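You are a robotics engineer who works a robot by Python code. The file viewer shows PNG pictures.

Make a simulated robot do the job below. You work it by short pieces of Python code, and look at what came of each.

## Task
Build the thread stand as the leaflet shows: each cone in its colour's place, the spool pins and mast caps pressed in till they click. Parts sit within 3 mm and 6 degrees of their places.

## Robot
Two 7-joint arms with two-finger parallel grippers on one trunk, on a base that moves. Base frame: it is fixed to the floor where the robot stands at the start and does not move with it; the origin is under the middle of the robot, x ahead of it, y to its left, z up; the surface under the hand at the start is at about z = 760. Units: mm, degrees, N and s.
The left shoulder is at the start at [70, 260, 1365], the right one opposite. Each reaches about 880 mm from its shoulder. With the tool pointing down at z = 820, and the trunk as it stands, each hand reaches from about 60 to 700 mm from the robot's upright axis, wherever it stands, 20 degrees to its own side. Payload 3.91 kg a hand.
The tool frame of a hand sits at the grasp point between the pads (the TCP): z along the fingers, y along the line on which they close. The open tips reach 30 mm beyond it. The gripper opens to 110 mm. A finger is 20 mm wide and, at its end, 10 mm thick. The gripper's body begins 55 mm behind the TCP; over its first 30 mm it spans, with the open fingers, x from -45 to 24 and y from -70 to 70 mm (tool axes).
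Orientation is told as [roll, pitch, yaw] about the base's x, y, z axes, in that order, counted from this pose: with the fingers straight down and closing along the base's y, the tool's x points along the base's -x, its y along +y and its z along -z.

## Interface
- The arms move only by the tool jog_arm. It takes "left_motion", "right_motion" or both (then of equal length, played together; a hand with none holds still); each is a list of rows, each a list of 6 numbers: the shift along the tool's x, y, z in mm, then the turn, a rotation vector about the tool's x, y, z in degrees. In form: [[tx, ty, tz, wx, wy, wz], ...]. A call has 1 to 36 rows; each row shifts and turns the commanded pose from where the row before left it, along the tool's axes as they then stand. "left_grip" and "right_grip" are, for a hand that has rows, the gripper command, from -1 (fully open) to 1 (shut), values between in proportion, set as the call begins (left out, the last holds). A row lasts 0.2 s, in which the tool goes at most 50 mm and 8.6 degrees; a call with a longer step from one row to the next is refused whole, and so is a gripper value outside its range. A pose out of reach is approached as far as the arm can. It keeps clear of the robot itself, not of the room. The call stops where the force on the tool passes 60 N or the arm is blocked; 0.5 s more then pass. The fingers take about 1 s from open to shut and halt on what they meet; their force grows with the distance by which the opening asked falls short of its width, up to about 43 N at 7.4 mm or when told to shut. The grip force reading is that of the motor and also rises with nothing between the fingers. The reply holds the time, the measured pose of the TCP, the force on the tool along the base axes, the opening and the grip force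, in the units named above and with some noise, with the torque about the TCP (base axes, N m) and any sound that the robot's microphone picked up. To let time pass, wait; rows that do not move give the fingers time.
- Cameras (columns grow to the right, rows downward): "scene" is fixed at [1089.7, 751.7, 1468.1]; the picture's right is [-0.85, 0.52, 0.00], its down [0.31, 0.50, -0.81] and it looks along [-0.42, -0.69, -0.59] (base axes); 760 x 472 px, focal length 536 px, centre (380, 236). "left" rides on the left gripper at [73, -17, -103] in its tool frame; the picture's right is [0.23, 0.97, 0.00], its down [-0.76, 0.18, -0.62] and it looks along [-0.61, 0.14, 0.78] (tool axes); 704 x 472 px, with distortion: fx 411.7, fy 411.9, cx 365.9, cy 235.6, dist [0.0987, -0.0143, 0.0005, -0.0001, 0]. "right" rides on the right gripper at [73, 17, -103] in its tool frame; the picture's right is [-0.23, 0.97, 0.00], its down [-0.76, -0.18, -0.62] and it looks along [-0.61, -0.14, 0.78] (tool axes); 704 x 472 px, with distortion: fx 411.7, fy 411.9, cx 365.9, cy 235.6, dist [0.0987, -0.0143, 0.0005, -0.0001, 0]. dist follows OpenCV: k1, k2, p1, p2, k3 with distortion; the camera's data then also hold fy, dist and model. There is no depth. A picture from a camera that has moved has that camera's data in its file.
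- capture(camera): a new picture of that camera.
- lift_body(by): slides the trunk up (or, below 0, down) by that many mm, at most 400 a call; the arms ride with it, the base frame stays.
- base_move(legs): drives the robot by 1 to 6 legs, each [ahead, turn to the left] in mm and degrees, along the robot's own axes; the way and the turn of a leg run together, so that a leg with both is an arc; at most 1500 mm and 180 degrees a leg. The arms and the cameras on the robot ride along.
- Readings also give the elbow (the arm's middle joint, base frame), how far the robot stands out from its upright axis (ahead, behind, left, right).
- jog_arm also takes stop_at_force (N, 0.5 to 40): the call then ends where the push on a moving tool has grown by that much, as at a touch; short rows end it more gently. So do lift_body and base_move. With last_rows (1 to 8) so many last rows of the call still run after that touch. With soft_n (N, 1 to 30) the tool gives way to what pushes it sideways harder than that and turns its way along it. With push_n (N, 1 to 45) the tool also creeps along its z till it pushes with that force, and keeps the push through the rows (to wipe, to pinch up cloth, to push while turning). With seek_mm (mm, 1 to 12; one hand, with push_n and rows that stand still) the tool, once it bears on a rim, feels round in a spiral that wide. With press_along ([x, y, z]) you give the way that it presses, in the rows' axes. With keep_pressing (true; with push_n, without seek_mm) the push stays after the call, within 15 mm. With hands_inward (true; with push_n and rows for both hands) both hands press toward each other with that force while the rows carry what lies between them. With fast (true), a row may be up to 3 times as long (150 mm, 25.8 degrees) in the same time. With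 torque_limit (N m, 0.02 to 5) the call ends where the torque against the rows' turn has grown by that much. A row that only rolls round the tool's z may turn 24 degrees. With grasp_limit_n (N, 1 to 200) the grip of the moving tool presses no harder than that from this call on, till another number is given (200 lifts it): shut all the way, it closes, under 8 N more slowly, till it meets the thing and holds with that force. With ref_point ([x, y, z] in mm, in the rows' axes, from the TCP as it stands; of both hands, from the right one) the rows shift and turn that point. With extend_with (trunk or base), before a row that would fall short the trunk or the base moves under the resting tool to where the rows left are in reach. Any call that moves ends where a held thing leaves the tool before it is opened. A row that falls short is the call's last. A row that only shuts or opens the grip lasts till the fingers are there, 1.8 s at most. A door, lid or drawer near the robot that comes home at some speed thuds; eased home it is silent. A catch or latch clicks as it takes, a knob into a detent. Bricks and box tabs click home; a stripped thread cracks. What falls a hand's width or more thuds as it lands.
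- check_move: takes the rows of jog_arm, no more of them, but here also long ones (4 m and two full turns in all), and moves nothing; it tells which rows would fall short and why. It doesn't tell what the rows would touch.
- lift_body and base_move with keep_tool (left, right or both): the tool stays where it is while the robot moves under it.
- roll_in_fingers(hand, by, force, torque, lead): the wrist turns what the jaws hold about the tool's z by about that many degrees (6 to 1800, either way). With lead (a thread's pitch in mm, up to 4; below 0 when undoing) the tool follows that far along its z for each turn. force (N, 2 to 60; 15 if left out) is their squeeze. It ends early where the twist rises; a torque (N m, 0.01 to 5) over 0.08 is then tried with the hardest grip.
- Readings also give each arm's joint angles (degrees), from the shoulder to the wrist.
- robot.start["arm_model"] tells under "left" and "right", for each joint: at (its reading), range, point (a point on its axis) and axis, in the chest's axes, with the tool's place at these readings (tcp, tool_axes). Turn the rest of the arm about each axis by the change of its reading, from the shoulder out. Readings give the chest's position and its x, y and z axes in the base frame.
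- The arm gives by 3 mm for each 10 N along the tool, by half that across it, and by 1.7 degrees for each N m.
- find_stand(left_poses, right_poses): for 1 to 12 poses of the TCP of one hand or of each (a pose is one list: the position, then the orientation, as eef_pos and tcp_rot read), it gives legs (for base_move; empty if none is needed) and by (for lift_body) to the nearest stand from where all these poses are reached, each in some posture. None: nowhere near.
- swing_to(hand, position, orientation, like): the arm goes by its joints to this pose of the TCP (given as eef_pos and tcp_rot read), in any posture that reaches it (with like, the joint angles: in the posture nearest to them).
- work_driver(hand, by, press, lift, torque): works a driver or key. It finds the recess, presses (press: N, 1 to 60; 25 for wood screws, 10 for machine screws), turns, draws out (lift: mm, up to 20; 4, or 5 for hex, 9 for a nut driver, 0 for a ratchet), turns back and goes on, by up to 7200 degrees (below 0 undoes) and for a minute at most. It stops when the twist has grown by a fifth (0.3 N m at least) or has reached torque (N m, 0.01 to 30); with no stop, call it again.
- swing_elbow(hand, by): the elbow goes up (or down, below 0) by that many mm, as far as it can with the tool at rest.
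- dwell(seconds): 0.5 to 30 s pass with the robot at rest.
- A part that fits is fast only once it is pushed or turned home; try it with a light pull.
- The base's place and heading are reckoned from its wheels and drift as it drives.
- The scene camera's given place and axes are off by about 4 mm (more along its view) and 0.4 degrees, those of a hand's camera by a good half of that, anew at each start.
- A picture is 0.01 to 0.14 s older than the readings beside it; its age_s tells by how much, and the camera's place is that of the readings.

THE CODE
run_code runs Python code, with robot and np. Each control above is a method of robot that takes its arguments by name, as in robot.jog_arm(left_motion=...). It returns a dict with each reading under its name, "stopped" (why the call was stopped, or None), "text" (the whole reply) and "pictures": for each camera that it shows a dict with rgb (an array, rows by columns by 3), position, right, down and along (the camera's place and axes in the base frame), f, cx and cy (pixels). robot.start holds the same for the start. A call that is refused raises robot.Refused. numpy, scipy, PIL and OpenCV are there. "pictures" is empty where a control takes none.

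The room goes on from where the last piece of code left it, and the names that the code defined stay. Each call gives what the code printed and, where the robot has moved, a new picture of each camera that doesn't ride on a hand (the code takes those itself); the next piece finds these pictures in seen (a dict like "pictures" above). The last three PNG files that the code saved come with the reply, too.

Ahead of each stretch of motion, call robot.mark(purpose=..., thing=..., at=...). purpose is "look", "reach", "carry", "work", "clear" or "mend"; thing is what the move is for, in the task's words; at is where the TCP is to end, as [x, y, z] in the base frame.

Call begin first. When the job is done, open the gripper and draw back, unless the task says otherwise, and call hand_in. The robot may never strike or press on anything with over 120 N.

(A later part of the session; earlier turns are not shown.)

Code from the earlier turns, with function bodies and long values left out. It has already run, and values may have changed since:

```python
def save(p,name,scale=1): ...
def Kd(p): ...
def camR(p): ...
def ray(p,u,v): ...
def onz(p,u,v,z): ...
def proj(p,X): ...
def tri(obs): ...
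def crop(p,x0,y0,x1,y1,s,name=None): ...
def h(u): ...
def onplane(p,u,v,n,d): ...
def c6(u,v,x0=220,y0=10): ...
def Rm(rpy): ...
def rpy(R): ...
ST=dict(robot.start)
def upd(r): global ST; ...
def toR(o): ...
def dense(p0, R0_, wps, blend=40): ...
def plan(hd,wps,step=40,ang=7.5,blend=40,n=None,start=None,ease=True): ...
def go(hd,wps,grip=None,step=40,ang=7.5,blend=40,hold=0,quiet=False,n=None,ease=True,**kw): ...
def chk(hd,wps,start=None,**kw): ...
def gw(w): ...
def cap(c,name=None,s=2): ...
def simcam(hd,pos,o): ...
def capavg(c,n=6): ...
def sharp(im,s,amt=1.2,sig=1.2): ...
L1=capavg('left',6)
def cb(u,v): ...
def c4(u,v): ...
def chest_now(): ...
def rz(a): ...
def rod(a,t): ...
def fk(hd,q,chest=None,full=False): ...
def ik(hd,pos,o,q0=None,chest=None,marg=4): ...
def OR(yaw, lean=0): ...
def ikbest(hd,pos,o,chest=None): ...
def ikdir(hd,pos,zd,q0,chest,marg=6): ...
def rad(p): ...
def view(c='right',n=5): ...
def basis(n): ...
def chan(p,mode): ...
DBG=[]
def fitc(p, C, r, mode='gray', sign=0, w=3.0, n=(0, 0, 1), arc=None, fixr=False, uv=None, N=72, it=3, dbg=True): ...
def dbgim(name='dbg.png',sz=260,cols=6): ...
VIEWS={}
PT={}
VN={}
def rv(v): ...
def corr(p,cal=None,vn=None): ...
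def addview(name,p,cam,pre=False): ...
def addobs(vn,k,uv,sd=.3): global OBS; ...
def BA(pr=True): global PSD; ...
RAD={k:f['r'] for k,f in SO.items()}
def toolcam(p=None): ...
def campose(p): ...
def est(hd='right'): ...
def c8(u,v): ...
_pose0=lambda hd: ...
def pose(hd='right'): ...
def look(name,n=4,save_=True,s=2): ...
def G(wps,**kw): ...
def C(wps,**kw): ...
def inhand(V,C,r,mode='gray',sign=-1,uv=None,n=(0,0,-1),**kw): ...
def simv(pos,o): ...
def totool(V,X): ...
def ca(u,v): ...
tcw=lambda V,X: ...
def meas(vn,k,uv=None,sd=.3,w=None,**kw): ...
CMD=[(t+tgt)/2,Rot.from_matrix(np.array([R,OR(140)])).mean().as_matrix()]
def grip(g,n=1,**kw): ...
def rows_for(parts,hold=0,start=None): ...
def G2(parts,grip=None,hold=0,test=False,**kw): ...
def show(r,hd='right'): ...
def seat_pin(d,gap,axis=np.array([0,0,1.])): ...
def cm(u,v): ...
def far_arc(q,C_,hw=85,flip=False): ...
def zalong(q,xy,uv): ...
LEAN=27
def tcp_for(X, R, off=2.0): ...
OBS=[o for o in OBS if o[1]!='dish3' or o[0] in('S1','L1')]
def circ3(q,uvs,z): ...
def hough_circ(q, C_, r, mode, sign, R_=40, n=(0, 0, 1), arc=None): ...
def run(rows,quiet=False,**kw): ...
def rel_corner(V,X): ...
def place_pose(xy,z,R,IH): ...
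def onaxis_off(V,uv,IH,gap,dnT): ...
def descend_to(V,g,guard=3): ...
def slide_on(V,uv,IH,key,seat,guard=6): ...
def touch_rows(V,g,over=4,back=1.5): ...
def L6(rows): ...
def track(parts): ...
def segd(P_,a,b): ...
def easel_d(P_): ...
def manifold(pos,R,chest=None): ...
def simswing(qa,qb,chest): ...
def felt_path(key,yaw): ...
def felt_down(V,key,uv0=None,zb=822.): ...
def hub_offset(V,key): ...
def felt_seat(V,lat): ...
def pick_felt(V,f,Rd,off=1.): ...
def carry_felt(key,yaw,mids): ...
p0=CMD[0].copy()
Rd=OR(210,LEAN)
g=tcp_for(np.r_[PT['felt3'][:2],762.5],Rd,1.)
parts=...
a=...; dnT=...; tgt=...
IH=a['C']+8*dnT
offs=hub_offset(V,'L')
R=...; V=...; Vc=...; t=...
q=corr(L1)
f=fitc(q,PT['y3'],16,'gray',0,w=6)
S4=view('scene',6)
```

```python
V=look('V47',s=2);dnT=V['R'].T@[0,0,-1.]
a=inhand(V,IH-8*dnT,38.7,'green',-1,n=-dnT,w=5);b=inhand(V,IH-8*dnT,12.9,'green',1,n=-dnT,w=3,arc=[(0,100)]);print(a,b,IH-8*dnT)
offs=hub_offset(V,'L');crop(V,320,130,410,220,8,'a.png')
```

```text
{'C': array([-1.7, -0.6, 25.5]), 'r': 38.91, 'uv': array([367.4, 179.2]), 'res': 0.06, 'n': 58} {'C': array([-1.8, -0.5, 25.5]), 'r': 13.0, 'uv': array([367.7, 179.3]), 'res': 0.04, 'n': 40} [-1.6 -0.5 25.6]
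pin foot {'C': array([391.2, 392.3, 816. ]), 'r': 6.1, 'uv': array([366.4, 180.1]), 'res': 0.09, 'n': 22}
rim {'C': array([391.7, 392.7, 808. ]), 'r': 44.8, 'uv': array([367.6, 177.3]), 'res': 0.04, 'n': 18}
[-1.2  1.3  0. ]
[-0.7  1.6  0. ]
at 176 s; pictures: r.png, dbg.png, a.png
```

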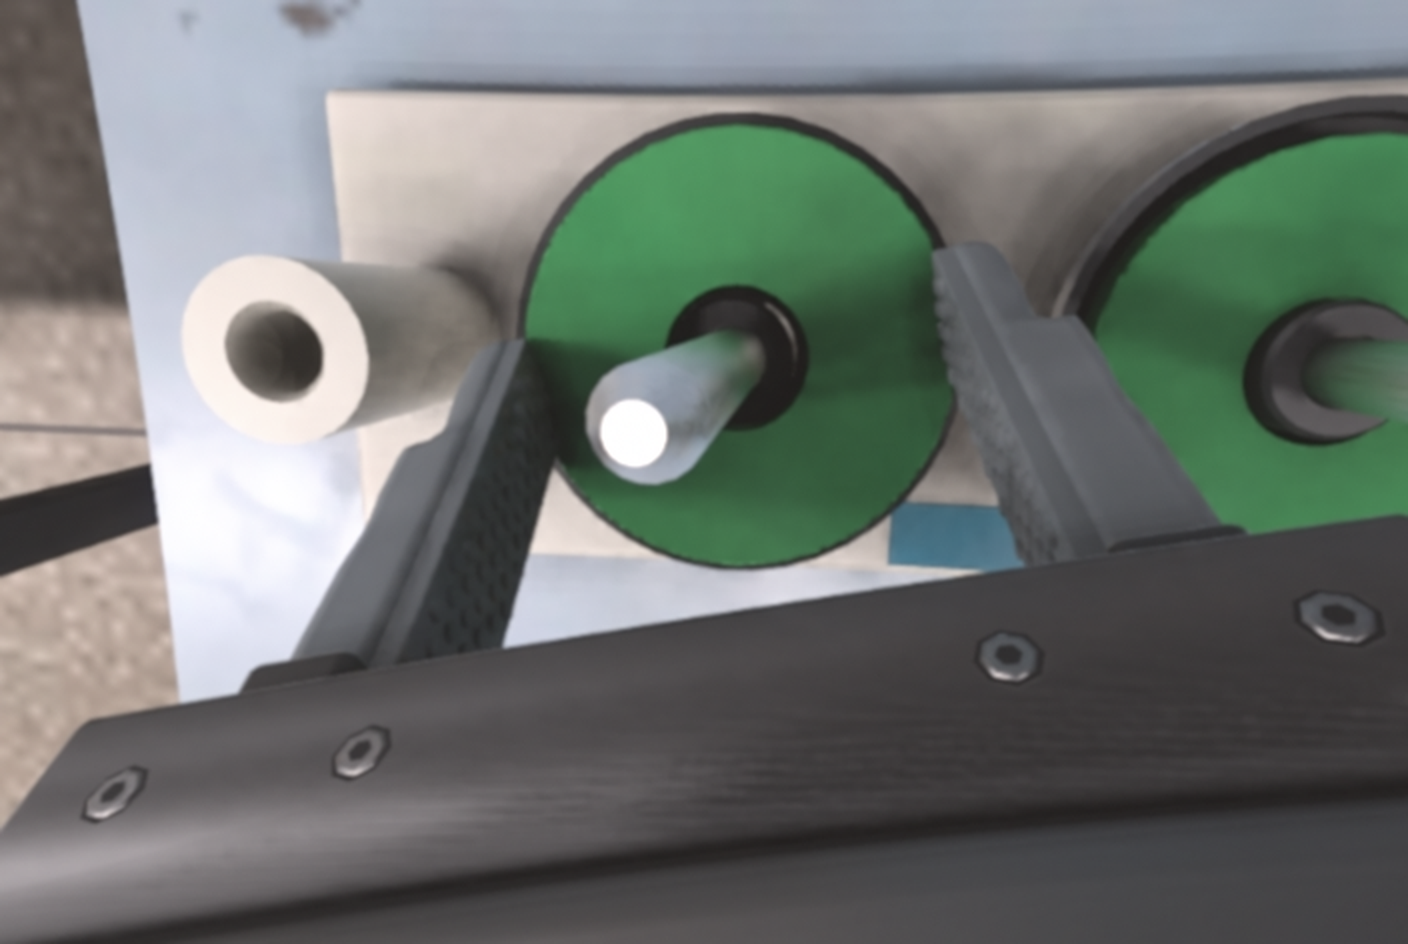

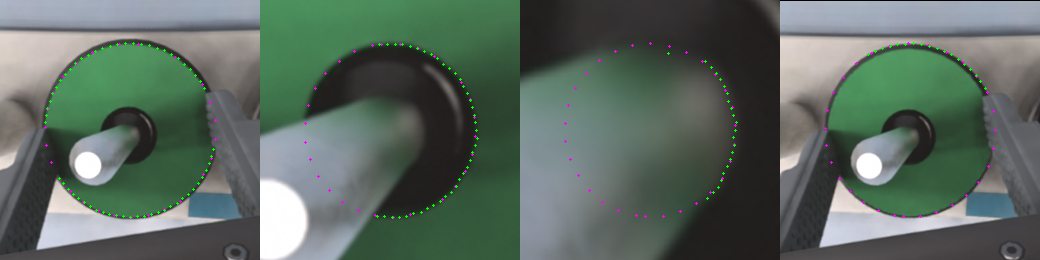

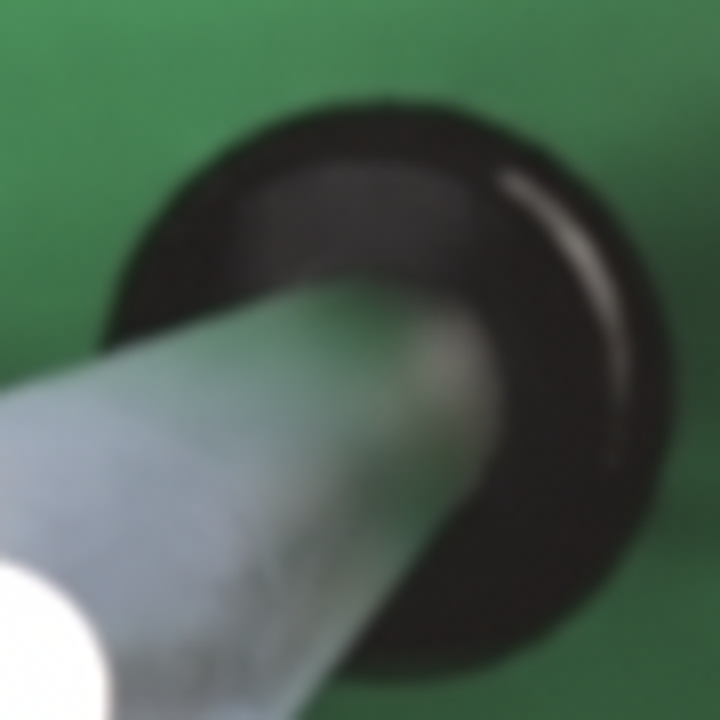

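```python
robot.mark(purpose='mend',thing='felt',at=[381,390,839])
lat=np.mean(offs,0)
run([-dnT*1.5+lat*.6,lat*.6,[0]])
V=look('V48',save_=False);offs=hub_offset(V,'L');lat=np.mean(offs,0)
if np.linalg.norm(lat)<1.6:
    felt_seat(V,lat*.7);t,R=pose()
    if (t+R@IH)[2]<810:
        robot.mark(purpose='clear',thing='felt',at=[382,390,970])
        grip(gw(85));V=look('V46',s=1);Vc=corr(V)
        fh=fitc(Vc,np.r_[PT['sL'][:2],812],38.6,'green',-1,w=5,arc=[(-90,70),(70,40)]);print('felt on L',fh);DBG.clear()
```

```text
t 176.7 [380.4, 391.1, 849.4] [-0.1, 27.1, -164.9] F [-0.2, 0.0, -0.7] M [0.02, -0.01, -0.02] w 71.1 gf 17.3 stop  
pin foot {'C': array([391.4, 392.4, 816. ]), 'r': 6.1, 'uv': array([372.8, 175.5]), 'res': 0.04, 'n': 21}
rim {'C': array([391.3, 392.8, 808. ]), 'r': 44.8, 'uv': array([373.5, 174.5]), 'res': 0.03, 'n': 18}
[ 0.6 -1.   0. ]
[ 0.5 -0.6  0. ]
t 178.5 [380.8, 390.3, 839.7] [0.0, 27.1, -164.9] F [0.3, 0.0, 0.8] M [-0.02, -0.03, 0.03] w 71.1 gf 16.3 stop  
felt bottom [390.6 393.3 808. ]
t 179.1 [380.5, 390.6, 839.7] [0.0, 27.1, -164.9] F [0.1, -0.1, 0.5] M [0.01, -0.01, 0.0] w 85.0 gf 0.0 stop  
felt on L {'C': array([390.3, 392.9, 812. ]), 'r': 39.13, 'uv': array([370.4, 178.3]), 'res': 0.07, 'n': 43}
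at 179 s; pictures: scene, dbg.png, r.png
```

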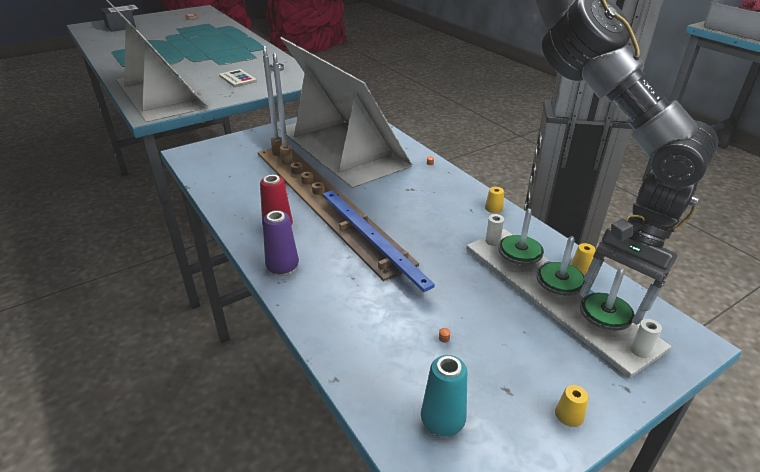

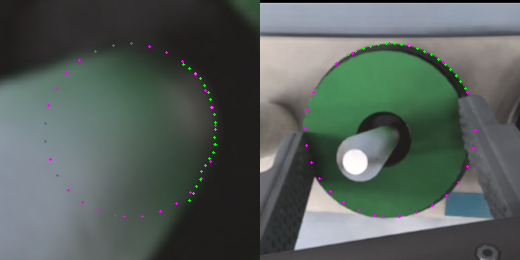

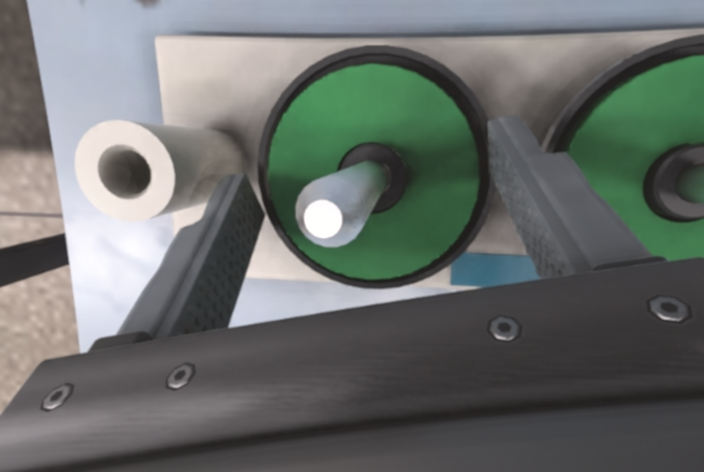

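```python
p0=CMD[0].copy();Rd=OR(262);g=np.r_[PT['y2'][:2],816];tgt=g+[0,0,45]
robot.mark(purpose='reach',thing='yellow cone holder',at=[float(x) for x in g])
parts=[([(p0+[0,0,130],None),((300,300,970),OR(250,4)),(tgt+[0,0,50],Rd),(tgt,Rd)],dict(blend=[20,50,25],step=42))]
if G2(parts+[([(g,None)],dict(step=45))],test=True):
    G2(parts,hold=2,grip=gw(60));V=look('V49',s=2);Vc=corr(V);print(V['tcp'],tgt,ST['right_joint angles'],ST['right_elbow'])
    f=hough_circ(Vc,PT['y2'],6.1,'red',1,R_=15);print(f,PT['y2']);f2=fitc(Vc,f['C'],15.8,'rb',-1,arc=[(90,75)]);print(f2)
    f3=fitc(Vc,f['C']-[0,0,50],21.7,'rb',-1,arc=[(-90,70)],w=4);print(f3);dbgim()
```

```text
17 every row is in reach
t 182.6 [288.3, 254.0, 859.5] [0.2, -0.2, -98.2] F [-0.8, 0.2, 0.0] M [0.01, 0.0, -0.01] w 60.2 gf 0.0 stop  
[288.3 254.  859.1] [287.9 251.9 861. ] [64.4, 0.4, -121.6, 88.4, -57.8, -24.9, -34.6] [471.0, 164.3, 1243.4]
{'C': array([287.8, 251.8, 811.1]), 'r': 6.4, 'uv': array([367.8, 151.1]), 'res': 0.0, 'n': 72, 'score': 0.83} [287.9 251.9 811.1]
{'C': array([288. , 252.7, 811.1]), 'r': 16.87, 'uv': array([367.6, 148.9]), 'res': 0.05, 'n': 32}
{'C': array([287.8, 251.9, 761.1]), 'r': 21.68, 'uv': array([366.8, 103.5]), 'res': 0.04, 'n': 27}
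at 183 s; pictures: scene, r.png, dbg.png
```

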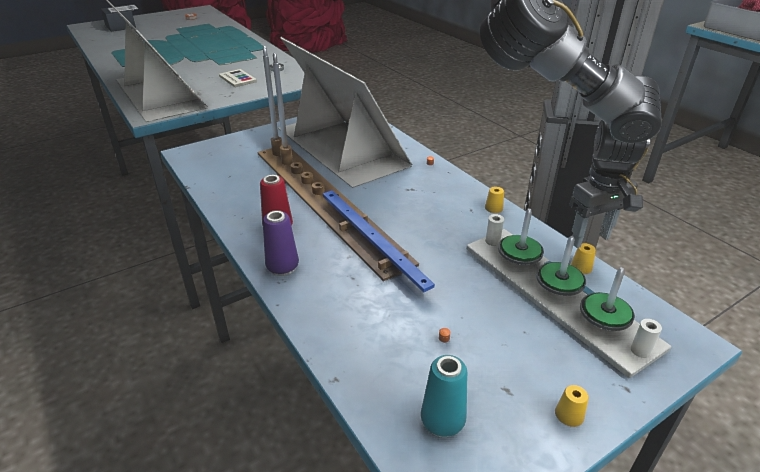

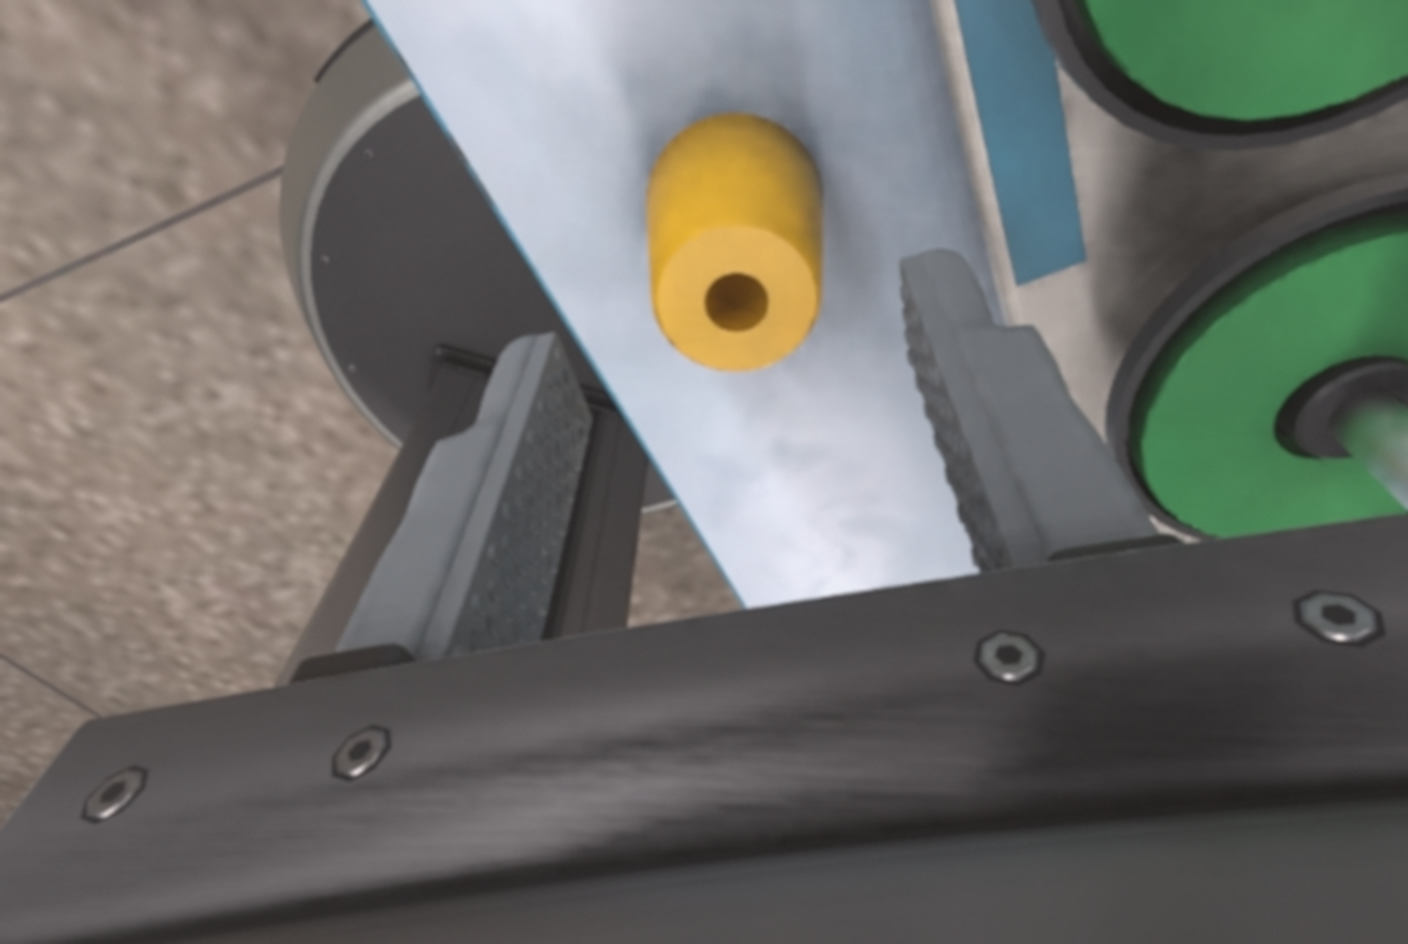

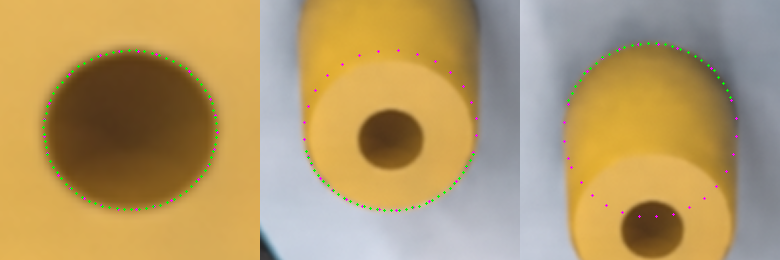

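```python
def down_plain(V,g,n=4):
    d=g-V['tcp'];Rt=V['R'];lat=Rt.T@np.r_[d[:2],0];dn=Rt.T@[0,0,-1.];w=np.array([.7]+[1]*(n-2)+[.5]);w/=w.sum()
    return run([dn*-d[2]*w[i]+(lat*(.6,.4)[i] if i<2 else 0) for i in range(n)]+[[0]])
def holder_inhand(V,top,dn):
    a=inhand(V,top,6.4,'red',1,n=-dn,w=6);b=inhand(V,a['C']+50*dn,21.7,'rb',-1,n=-dn,w=4,arc=[(-90,60)],fixr=True)
    ax=b['C']-a['C'];ax/=np.linalg.norm(ax);print('top',a['C'],a['r'],'bottom',b['C'],b['res'],'tilt vs down %.1f'%np.degrees(np.arccos(min(1,ax@dn))));return a['C'],b['C']
g=np.r_[f['C'][:2],816];down_plain(V,g);grip(1,grasp_limit_n=30)
V=look('V50',s=2);dnT=V['R'].T@[0,0,-1.];top,IH=holder_inhand(V,totool(V,f['C']),dnT);dbgim()
```

```text
t 184.1 [288.5, 250.3, 817.3] [0.2, -0.1, -98.3] F [0.7, 1.0, 0.0] M [-0.01, 0.0, 0.0] w 60.2 gf 0.0 stop  
t 185.6 [287.8, 250.9, 816.3] [0.2, -0.2, -98.3] F [0.5, 0.4, -0.3] M [0.03, 0.0, -0.02] w 36.9 gf 25.9 stop  
top [ 1.5 -0.4  5.5] 6.45 bottom [ 1.7 -0.5 55.5] 0.03 tilt vs down 0.1
at 186 s; pictures: scene, r.png, dbg.png
```

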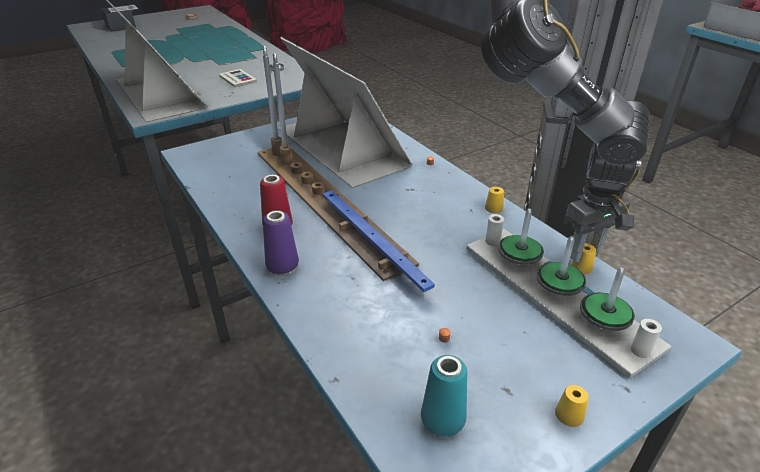

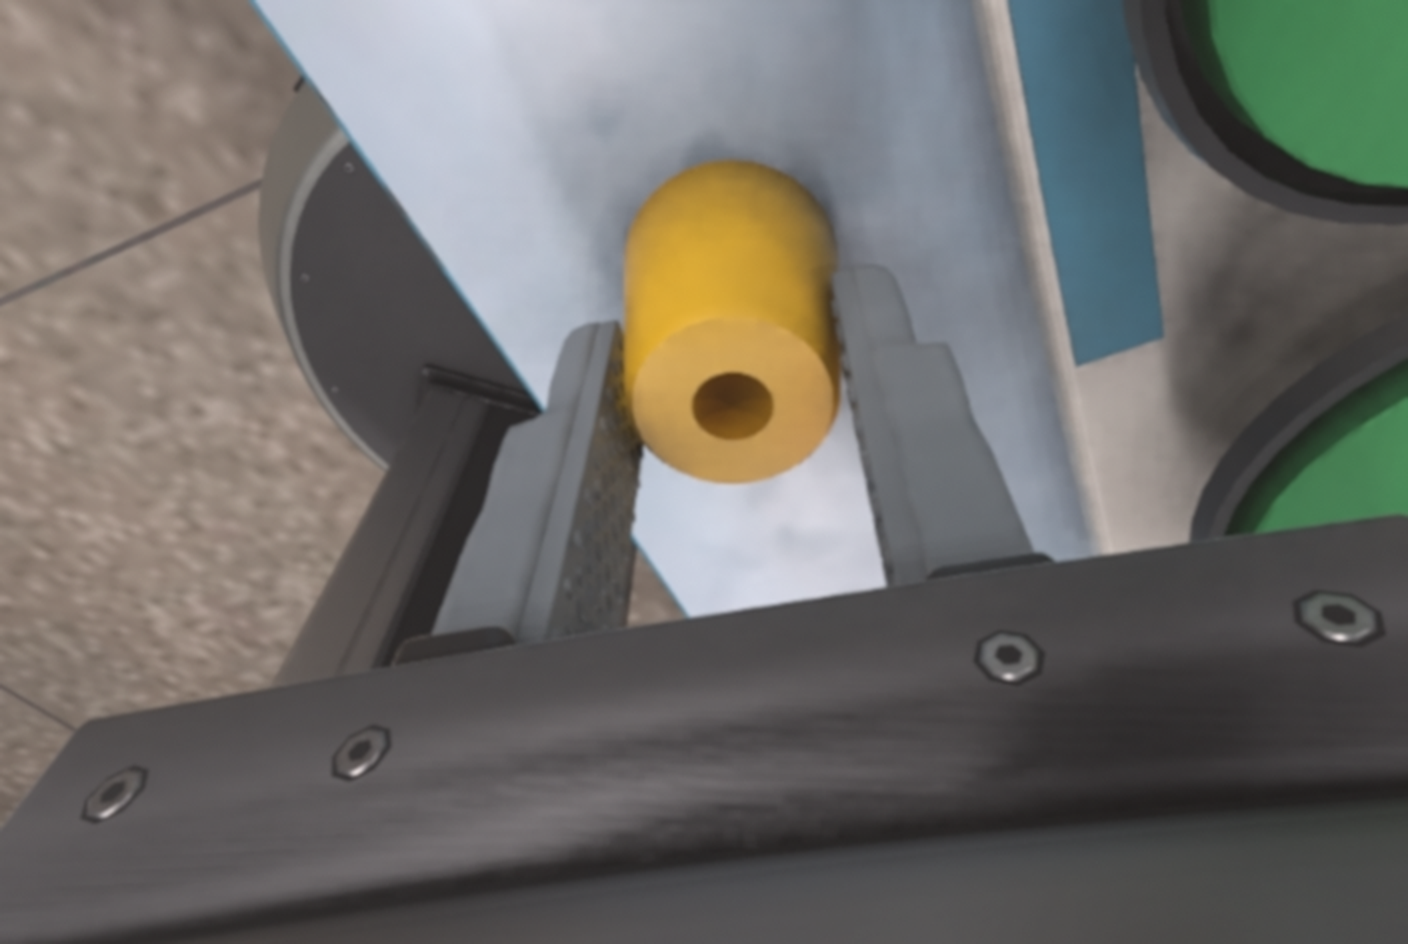

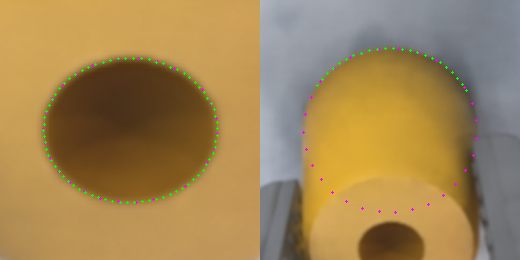

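```python
Rp=OR(195);tgt=place_pose(PT['tM'],PT['tM'][2]+10,Rp,IH);p0=CMD[0].copy()
robot.mark(purpose='carry',thing='yellow cone holder',at=[float(x) for x in tgt-[0,0,96]])
parts=[([(p0+[0,0,40],None)],dict(step=25,ease=False)),([(np.r_[p0[:2],tgt[2]+25],OR(225)),(tgt+[0,0,25],Rp),(tgt,Rp)],dict(blend=[35,12],step=38))]
G2(parts,hold=2);V=look('V51',s=2);Vc=corr(V);dnT=V['R'].T@[0,0,-1.];print(V['tcp'],tgt,{k:proj(Vc,PT[k]).round() for k in('tL','tR','mL','mR')})
top,IH=holder_inhand(V,top,dnT);DBG.clear();S4=view('scene',6);crop(S4,530,170,630,300,7,'a.png')
```

```text
t 188.8 [396.9, 285.0, 968.4] [-0.2, 0.0, -164.8] F [-0.9, 0.1, -0.2] M [-0.02, 0.03, -0.03] w 36.9 gf 25.8 stop  
[397.3 284.2 969.1] [395.2 284.9 968.2] {'tL': array([112., 126.]), 'tR': array([608., 125.]), 'mL': array([18., 70.]), 'mR': array([707.,  72.])}
top [ 1.5 -0.4  5.5] 6.43 bottom [ 1.8 -0.5 55.5] 0.04 tilt vs down 0.3
at 189 s; pictures: scene, r.png, a.png
```

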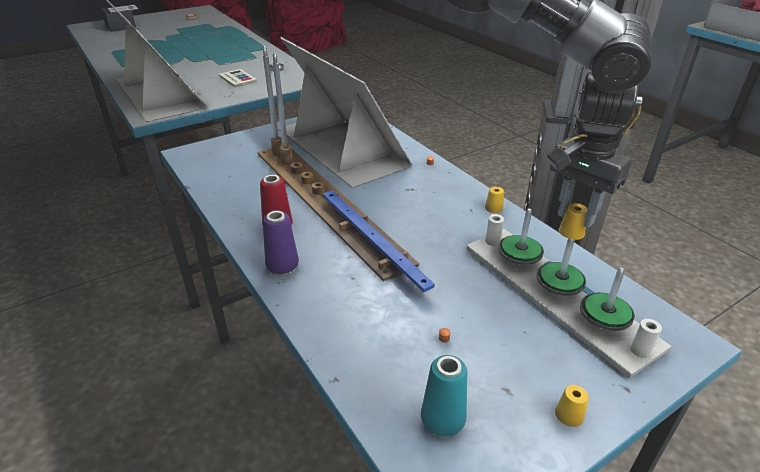

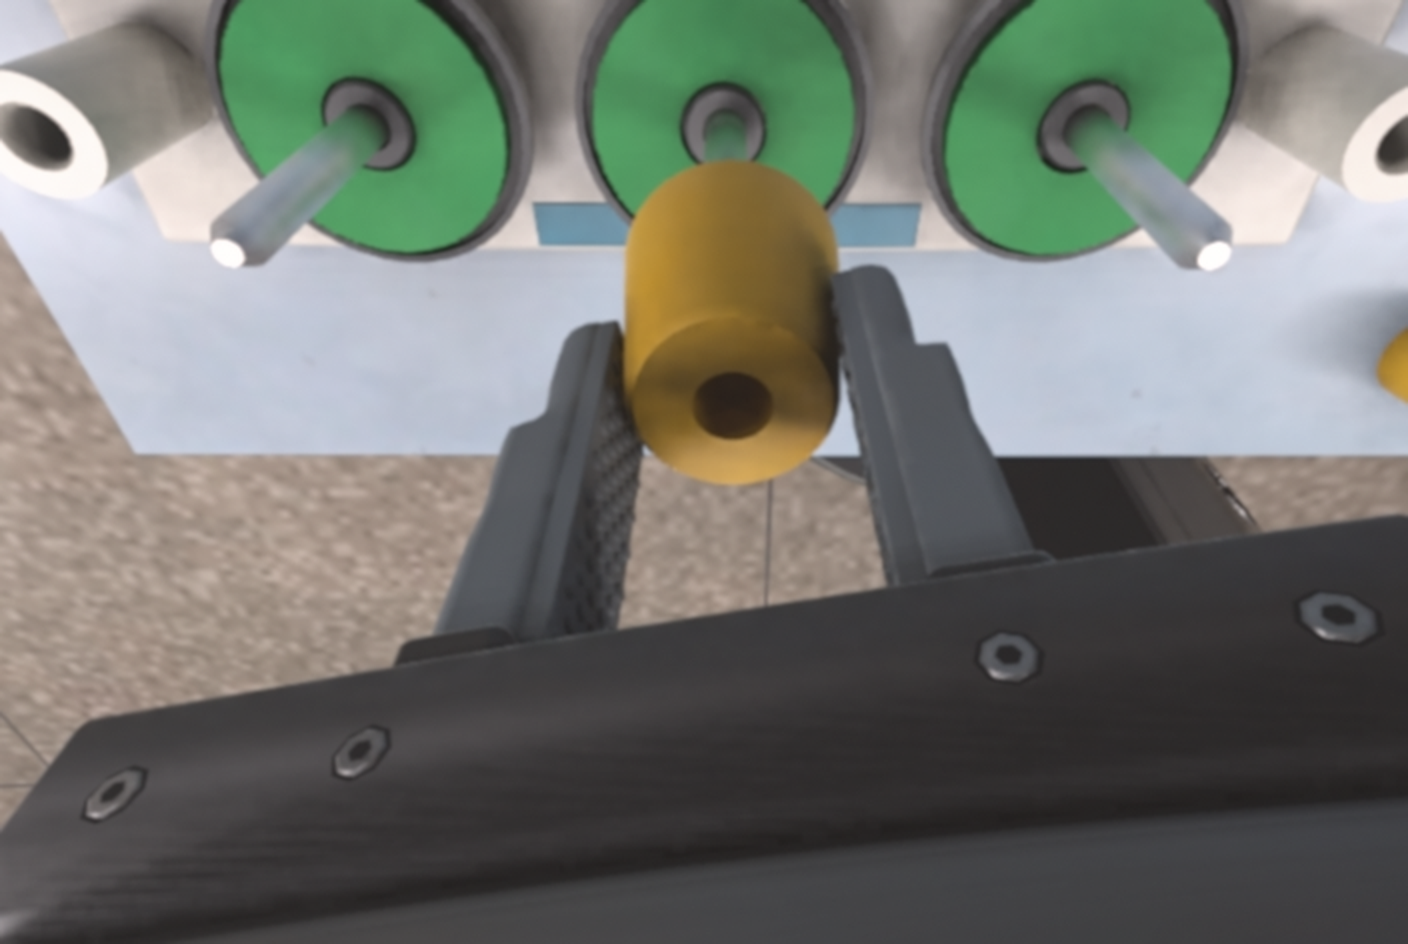

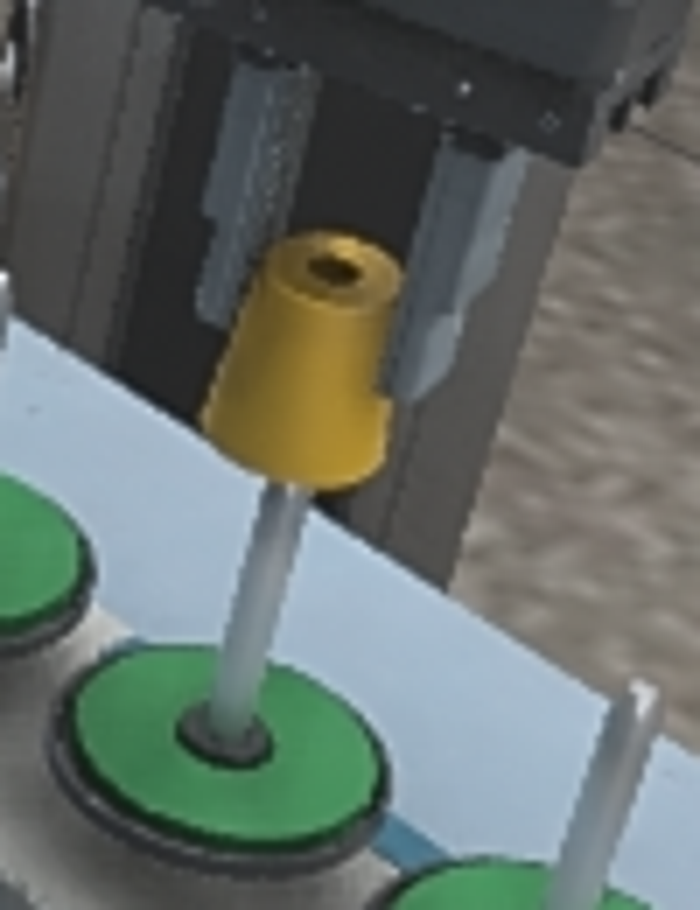

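```python
ALLV=dict(VIEWS)
def prune():
    used={o[0] for o in OBS}
    for k in list(VIEWS):
        if k not in used: ALLV[k]=VIEWS.pop(k)
RAD.update({'tL':3.05,'tM':3.05,'tR':3.05})
def register(V,keys):
    n=V['name'];VIEWS[n]=V;out={}
    for k in keys:
        f=meas(n,k,w=4)
        if f: out[k]=(f['C']-PT[k]).round(1).tolist()
    prune();BA(False);print('seen',out,'view shift',VN.get(n))
register(V,['tL','tR','mL']);dbgim()
def slide_pt(V,IH,key,seat,guard=6,soft=2):
    uv=proj(corr(V),PT['t'+key]);return slide_on(V,uv,IH,key,seat,guard)
b_=slide_pt(V,IH,'M',816.5)
V=look('V52',s=1);S4=view('scene',6);crop(S4,530,200,630,320,7,'a.png')
```

```text
seen {'tL': [-0.1, -0.7, 0.0], 'tR': [-1.1, 0.2, 0.0], 'mL': [0.7, 0.2, 0.0]} view shift [ 0.3  0.4  0.1 -0.   0.   0.2]
offset [-2.5  0.5  0. ] gap 10.4
t 194.2 [393.6, 287.3, 871.9] [-0.1, -0.1, -164.8] F [0.2, 0.3, 1.7] M [0.01, 0.03, -0.01] w 36.9 gf 25.9 stop stopped in row 24 (right hand): the force on the tool changed by as much as was asked; the commanded 
bottom at [395.2 287.6 817.2] seat 816.5
at 194 s; pictures: scene, dbg.png, r.png, a.png
```

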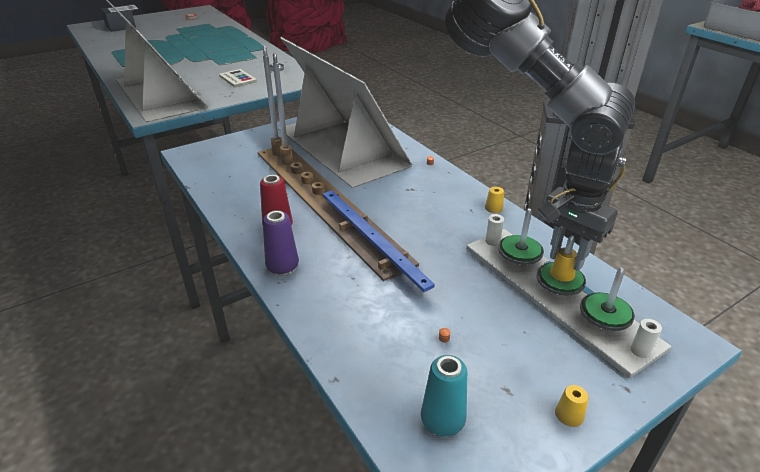

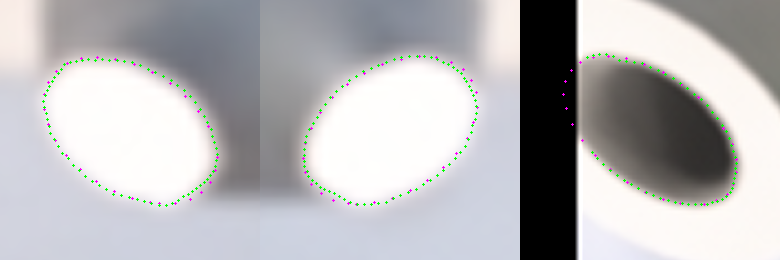

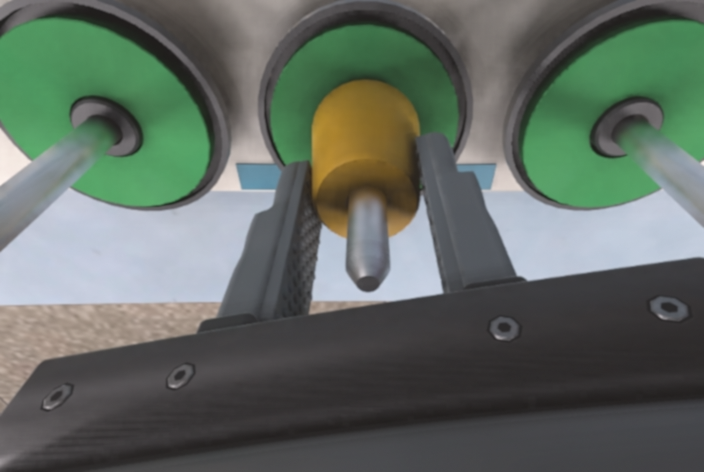

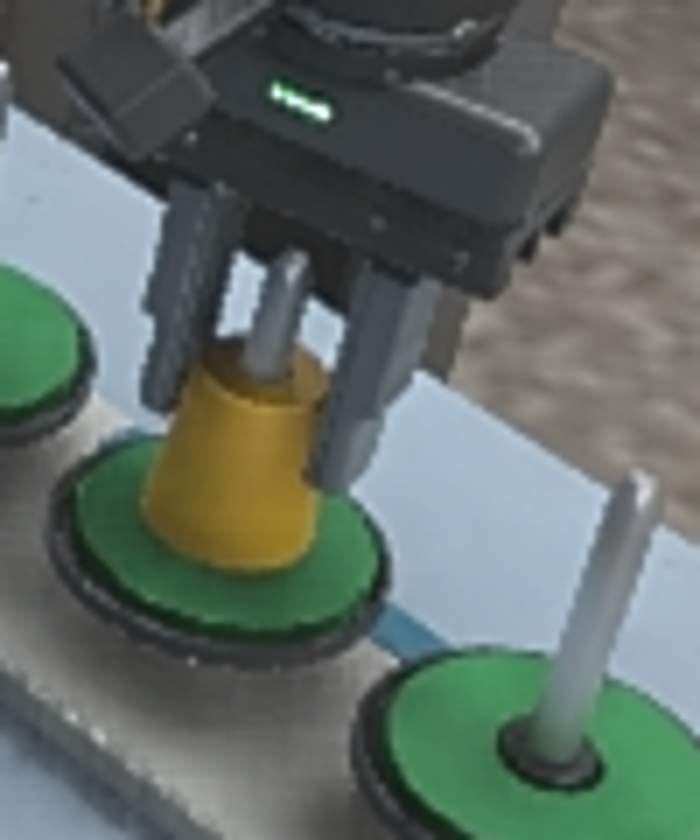

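```python
robot.mark(purpose='clear',thing='yellow cone holder',at=[394,287,965])
grip(gw(60));p0=CMD[0].copy();g=np.r_[PT['y1'][:2],816];tgt=g+[0,0,45]
for yaw in (195,170):
    Rd=OR(yaw)
    parts=[([(p0+[0,0,95],None),((335,130,950),OR((195+yaw)/2)),(tgt+[0,8,30],Rd),(tgt,Rd)],dict(blend=[20,50,15],step=42))]
    G2(parts+[([(g,None)],dict(step=45))],test=True);print(track(parts))
manifold(g,Rd)
```

```text
t 195.0 [393.6, 287.5, 871.8] [-0.1, 0.0, -164.8] F [-0.7, 0.5, -0.7] M [-0.02, 0.02, -0.01] w 60.0 gf 0.0 stop  
14 every row is in reach
[([525.0, 135.0, 1280.0], -59, 0), ([537.0, 136.0, 1306.0], -63, 0), ([548.0, 132.0, 1327.0], -66, 0), ([556.0, 119.0, 1320.0], -67, 0), ([560.0, 109.0, 1310.0], -68, 0), ([562.0, 100.0, 1299.0], -69, 0), ([560.0, 91.0, 1282.0], -70, 0), ([557.0, 79.0, 1261.0], -70, 0), ([553.0, 62.0, 1238.0], -69, 0), ([549.0, 39.0, 1214.0], -68, 0), ([549.0, 4.0, 1193.0], -61, 0), ([551.0, -16.0, 1187.0], -53, 0)]
14 every row is in reach
[([525.0, 135.0, 1280.0], -59, 0), ([537.0, 136.0, 1306.0], -63, 0), ([548.0, 132.0, 1327.0], -67, 0), ([556.0, 119.0, 1318.0], -68, 0), ([561.0, 107.0, 1308.0], -69, 0), ([562.0, 98.0, 1296.0], -70, 0), ([561.0, 89.0, 1279.0], -71, 0), ([557.0, 76.0, 1258.0], -71, 0), ([553.0, 58.0, 1234.0], -71, 0), ([549.0, 34.0, 1211.0], -69, 0), ([549.0, -3.0, 1191.0], -62, 0), ([551.0, -22.0, 1185.0], -54, 0)]
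  az -172 [  61. -131. 1109.] [-31. -22.   3. 112.  55. -69. 171.]
  az -153 [  96. -193. 1099.] [ -34.  -10.   -9.  112.   53.  -73. -171.]
  az -131 [ 144. -248. 1097.] [ -35.    1.  -18.  113.   40.  -76. -145.]
  az -119 [ 175. -275. 1100.] [ -35.    8.  -20.  114.   24.  -77. -124.]
  az -108 [ 207. -293. 1101.] [ -34.   13.  -20.  114.    2.  -78. -100.]
  az  -95 [ 253. -299. 1099.] [-30.  19. -21. 113. -25. -77. -69.]
  az  -81 [ 300. -292. 1097.] [-25.  25. -25. 113. -42. -76. -46.]
  az  -57 [ 375. -270. 1100.] [-14.  33. -41. 112. -54. -72. -19.]
  az  -54 [ 387. -265. 1102.] [168. 146. 136. 112. -54. -72. -16.]
  az  -50 [ 399. -259. 1104.] [ -9.  35. -47. 112. -55. -71. -12.]
  az  -31 [ 458. -220. 1117.] [  5.  39. -68. 112. -54. -67.   3.]
  az  -15 [ 504. -168. 1134.] [ 20.  40. -90. 112. -50. -63.  16.]
  az   -2 [ 530. -116. 1150.] [  32.   37. -108.  113.  -46.  -61.   26.]
  az   13 [ 544.  -41. 1172.] [  45.   30. -129.  113.  -38.  -57.   38.]
at 195 s; pictures: scene
```

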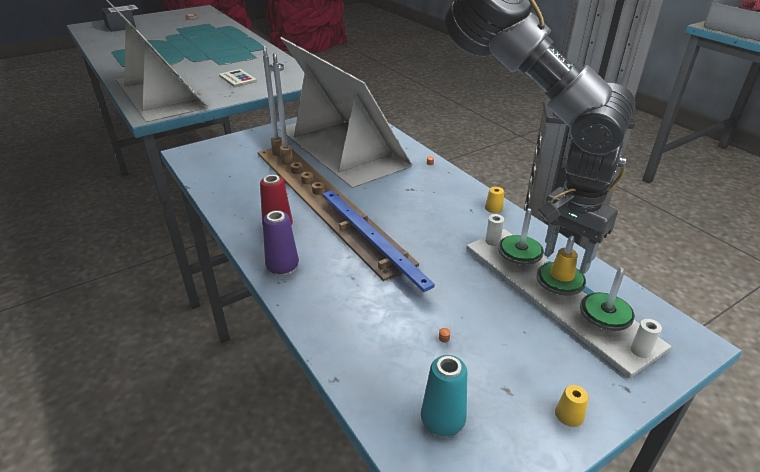

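```python
Rd=OR(195);robot.mark(purpose='reach',thing='yellow cone holder',at=[float(x) for x in g])
parts=[([(p0+[0,0,95],None),((335,130,950),Rd),(tgt+[0,8,30],Rd),(tgt,Rd)],dict(blend=[20,50,15],step=42))]
G2(parts,hold=2);V=look('V53',s=1);Vc=corr(V);print(V['tcp'],tgt,ST['right_joint angles'],ST['right_elbow'])
f=hough_circ(Vc,PT['y1'],6.4,'red',1,R_=15);print(f,PT['y1']);DBG.clear()
if f and f['score']>.6 and np.linalg.norm(f['C']-PT['y1'])<4:
    g=np.r_[f['C'][:2],816];down_plain(V,g);grip(1,grasp_limit_n=30)
    V=look('V54',s=1);dnT=V['R'].T@[0,0,-1.];top,IH=holder_inhand(V,totool(V,f['C']),dnT);DBG.clear()
    Rp=OR(195);tgt=place_pose(PT['tR'],PT['tR'][2]+10,Rp,IH);p0=CMD[0].copy()
    parts=[([(p0+[0,0,30],None)],dict(step=20,ease=False)),([(p0+[5,15,90],None),((345,125,985),Rp),(tgt+[0,0,25],Rp),(tgt,Rp)],dict(blend=[30,40,12],step=38))]
    G2(parts+[([(tgt-[0,0,100],None)],dict(step=45,ease=False))],test=True)
```

```text
t 198.1 [296.6, -10.9, 860.7] [-0.1, 0.0, -164.8] F [-0.7, 0.7, 0.0] M [-0.02, -0.02, -0.01] w 60.0 gf 0.0 stop  
[297.2 -11.1 861.7] [297.6 -10.9 861. ] [46.6, 30.1, -123.8, 122.2, -56.8, -60.5, 28.8] [548.8, -39.7, 1179.7]
{'C': array([297.9, -10. , 811.5]), 'r': 6.41, 'uv': array([365.3, 141.3]), 'res': 0.01, 'n': 72, 'score': 0.72} [297.6 -10.9 811.5]
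t 199.3 [299.8, -10.0, 816.7] [-0.1, 0.0, -164.8] F [-0.3, 0.0, -0.2] M [-0.01, -0.01, 0.01] w 60.0 gf 0.0 stop  
t 200.9 [300.3, -9.7, 816.7] [-0.1, -0.1, -164.8] F [0.5, 0.1, -0.6] M [0.0, -0.01, 0.01] w 34.6 gf 28.2 stop  
top [-2.6 -0.4  5. ] 6.14 bottom [-2.  -0.5 55. ] 0.05 tilt vs down 0.5
15 every row is in reach
at 201 s; pictures: scene, r.png
```

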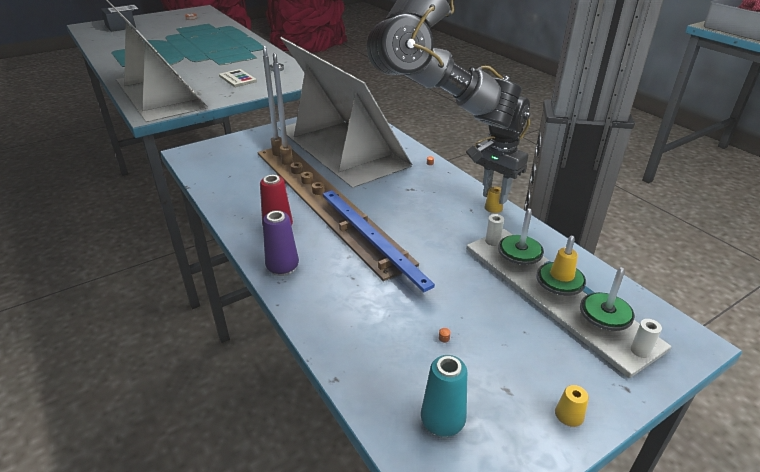

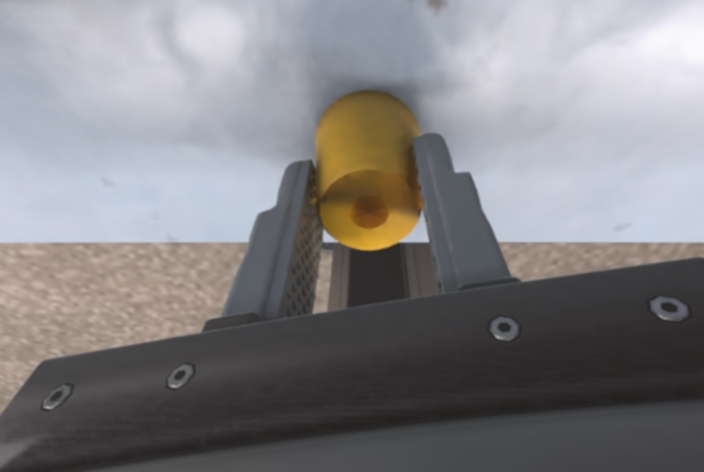

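```python
robot.mark(purpose='carry',thing='yellow cone holder',at=[float(x) for x in tgt-[0,0,96]])
G2(parts,hold=2);V=look('V55',s=2);Vc=corr(V);dnT=V['R'].T@[0,0,-1.];print(V['tcp'],tgt,{k:proj(Vc,PT[k]).round() for k in('tM','mR')})
top,IH=holder_inhand(V,top,dnT)
register(V,['tM','mR']);Vc=corr(V)
fh=fitc(Vc,np.r_[PT['sR'][:2],817],11.8,'gray',0,arc=[(-90,110)],w=3);print('hub',fh,PT['sR']);dbgim()
d=totool(V,PT['tR'])-IH;print(V['R']@d)
```

```text
t 203.9 [402.6, 185.8, 967.5] [-0.1, -0.1, -164.8] F [0.2, 0.0, 0.0] M [0.01, 0.01, -0.01] w 34.6 gf 28.2 stop  
[402.5 184.6 967.7] [402.2 182.9 968.4] {'tM': array([128., 130.]), 'mR': array([512.,  82.])}
top [-2.2 -0.4  5. ] 6.42 bottom [-1.9 -0.4 55. ] 0.07 tilt vs down 0.2
seen {'tM': [-1.8, 1.6, 0.0], 'mR': [-0.2, 0.3, 0.0]} view shift [ 0.3 -0.3 -1.  -0.1 -0.  -0.1]
hub {'C': array([400.3, 182.1, 817. ]), 'r': 11.04, 'uv': array([370.2,  70.6]), 'res': 0.06, 'n': 44} [399.7 181.9 797.7]
[-0.6 -1.  -7.8]
at 204 s; pictures: scene, r.png, dbg.png
```

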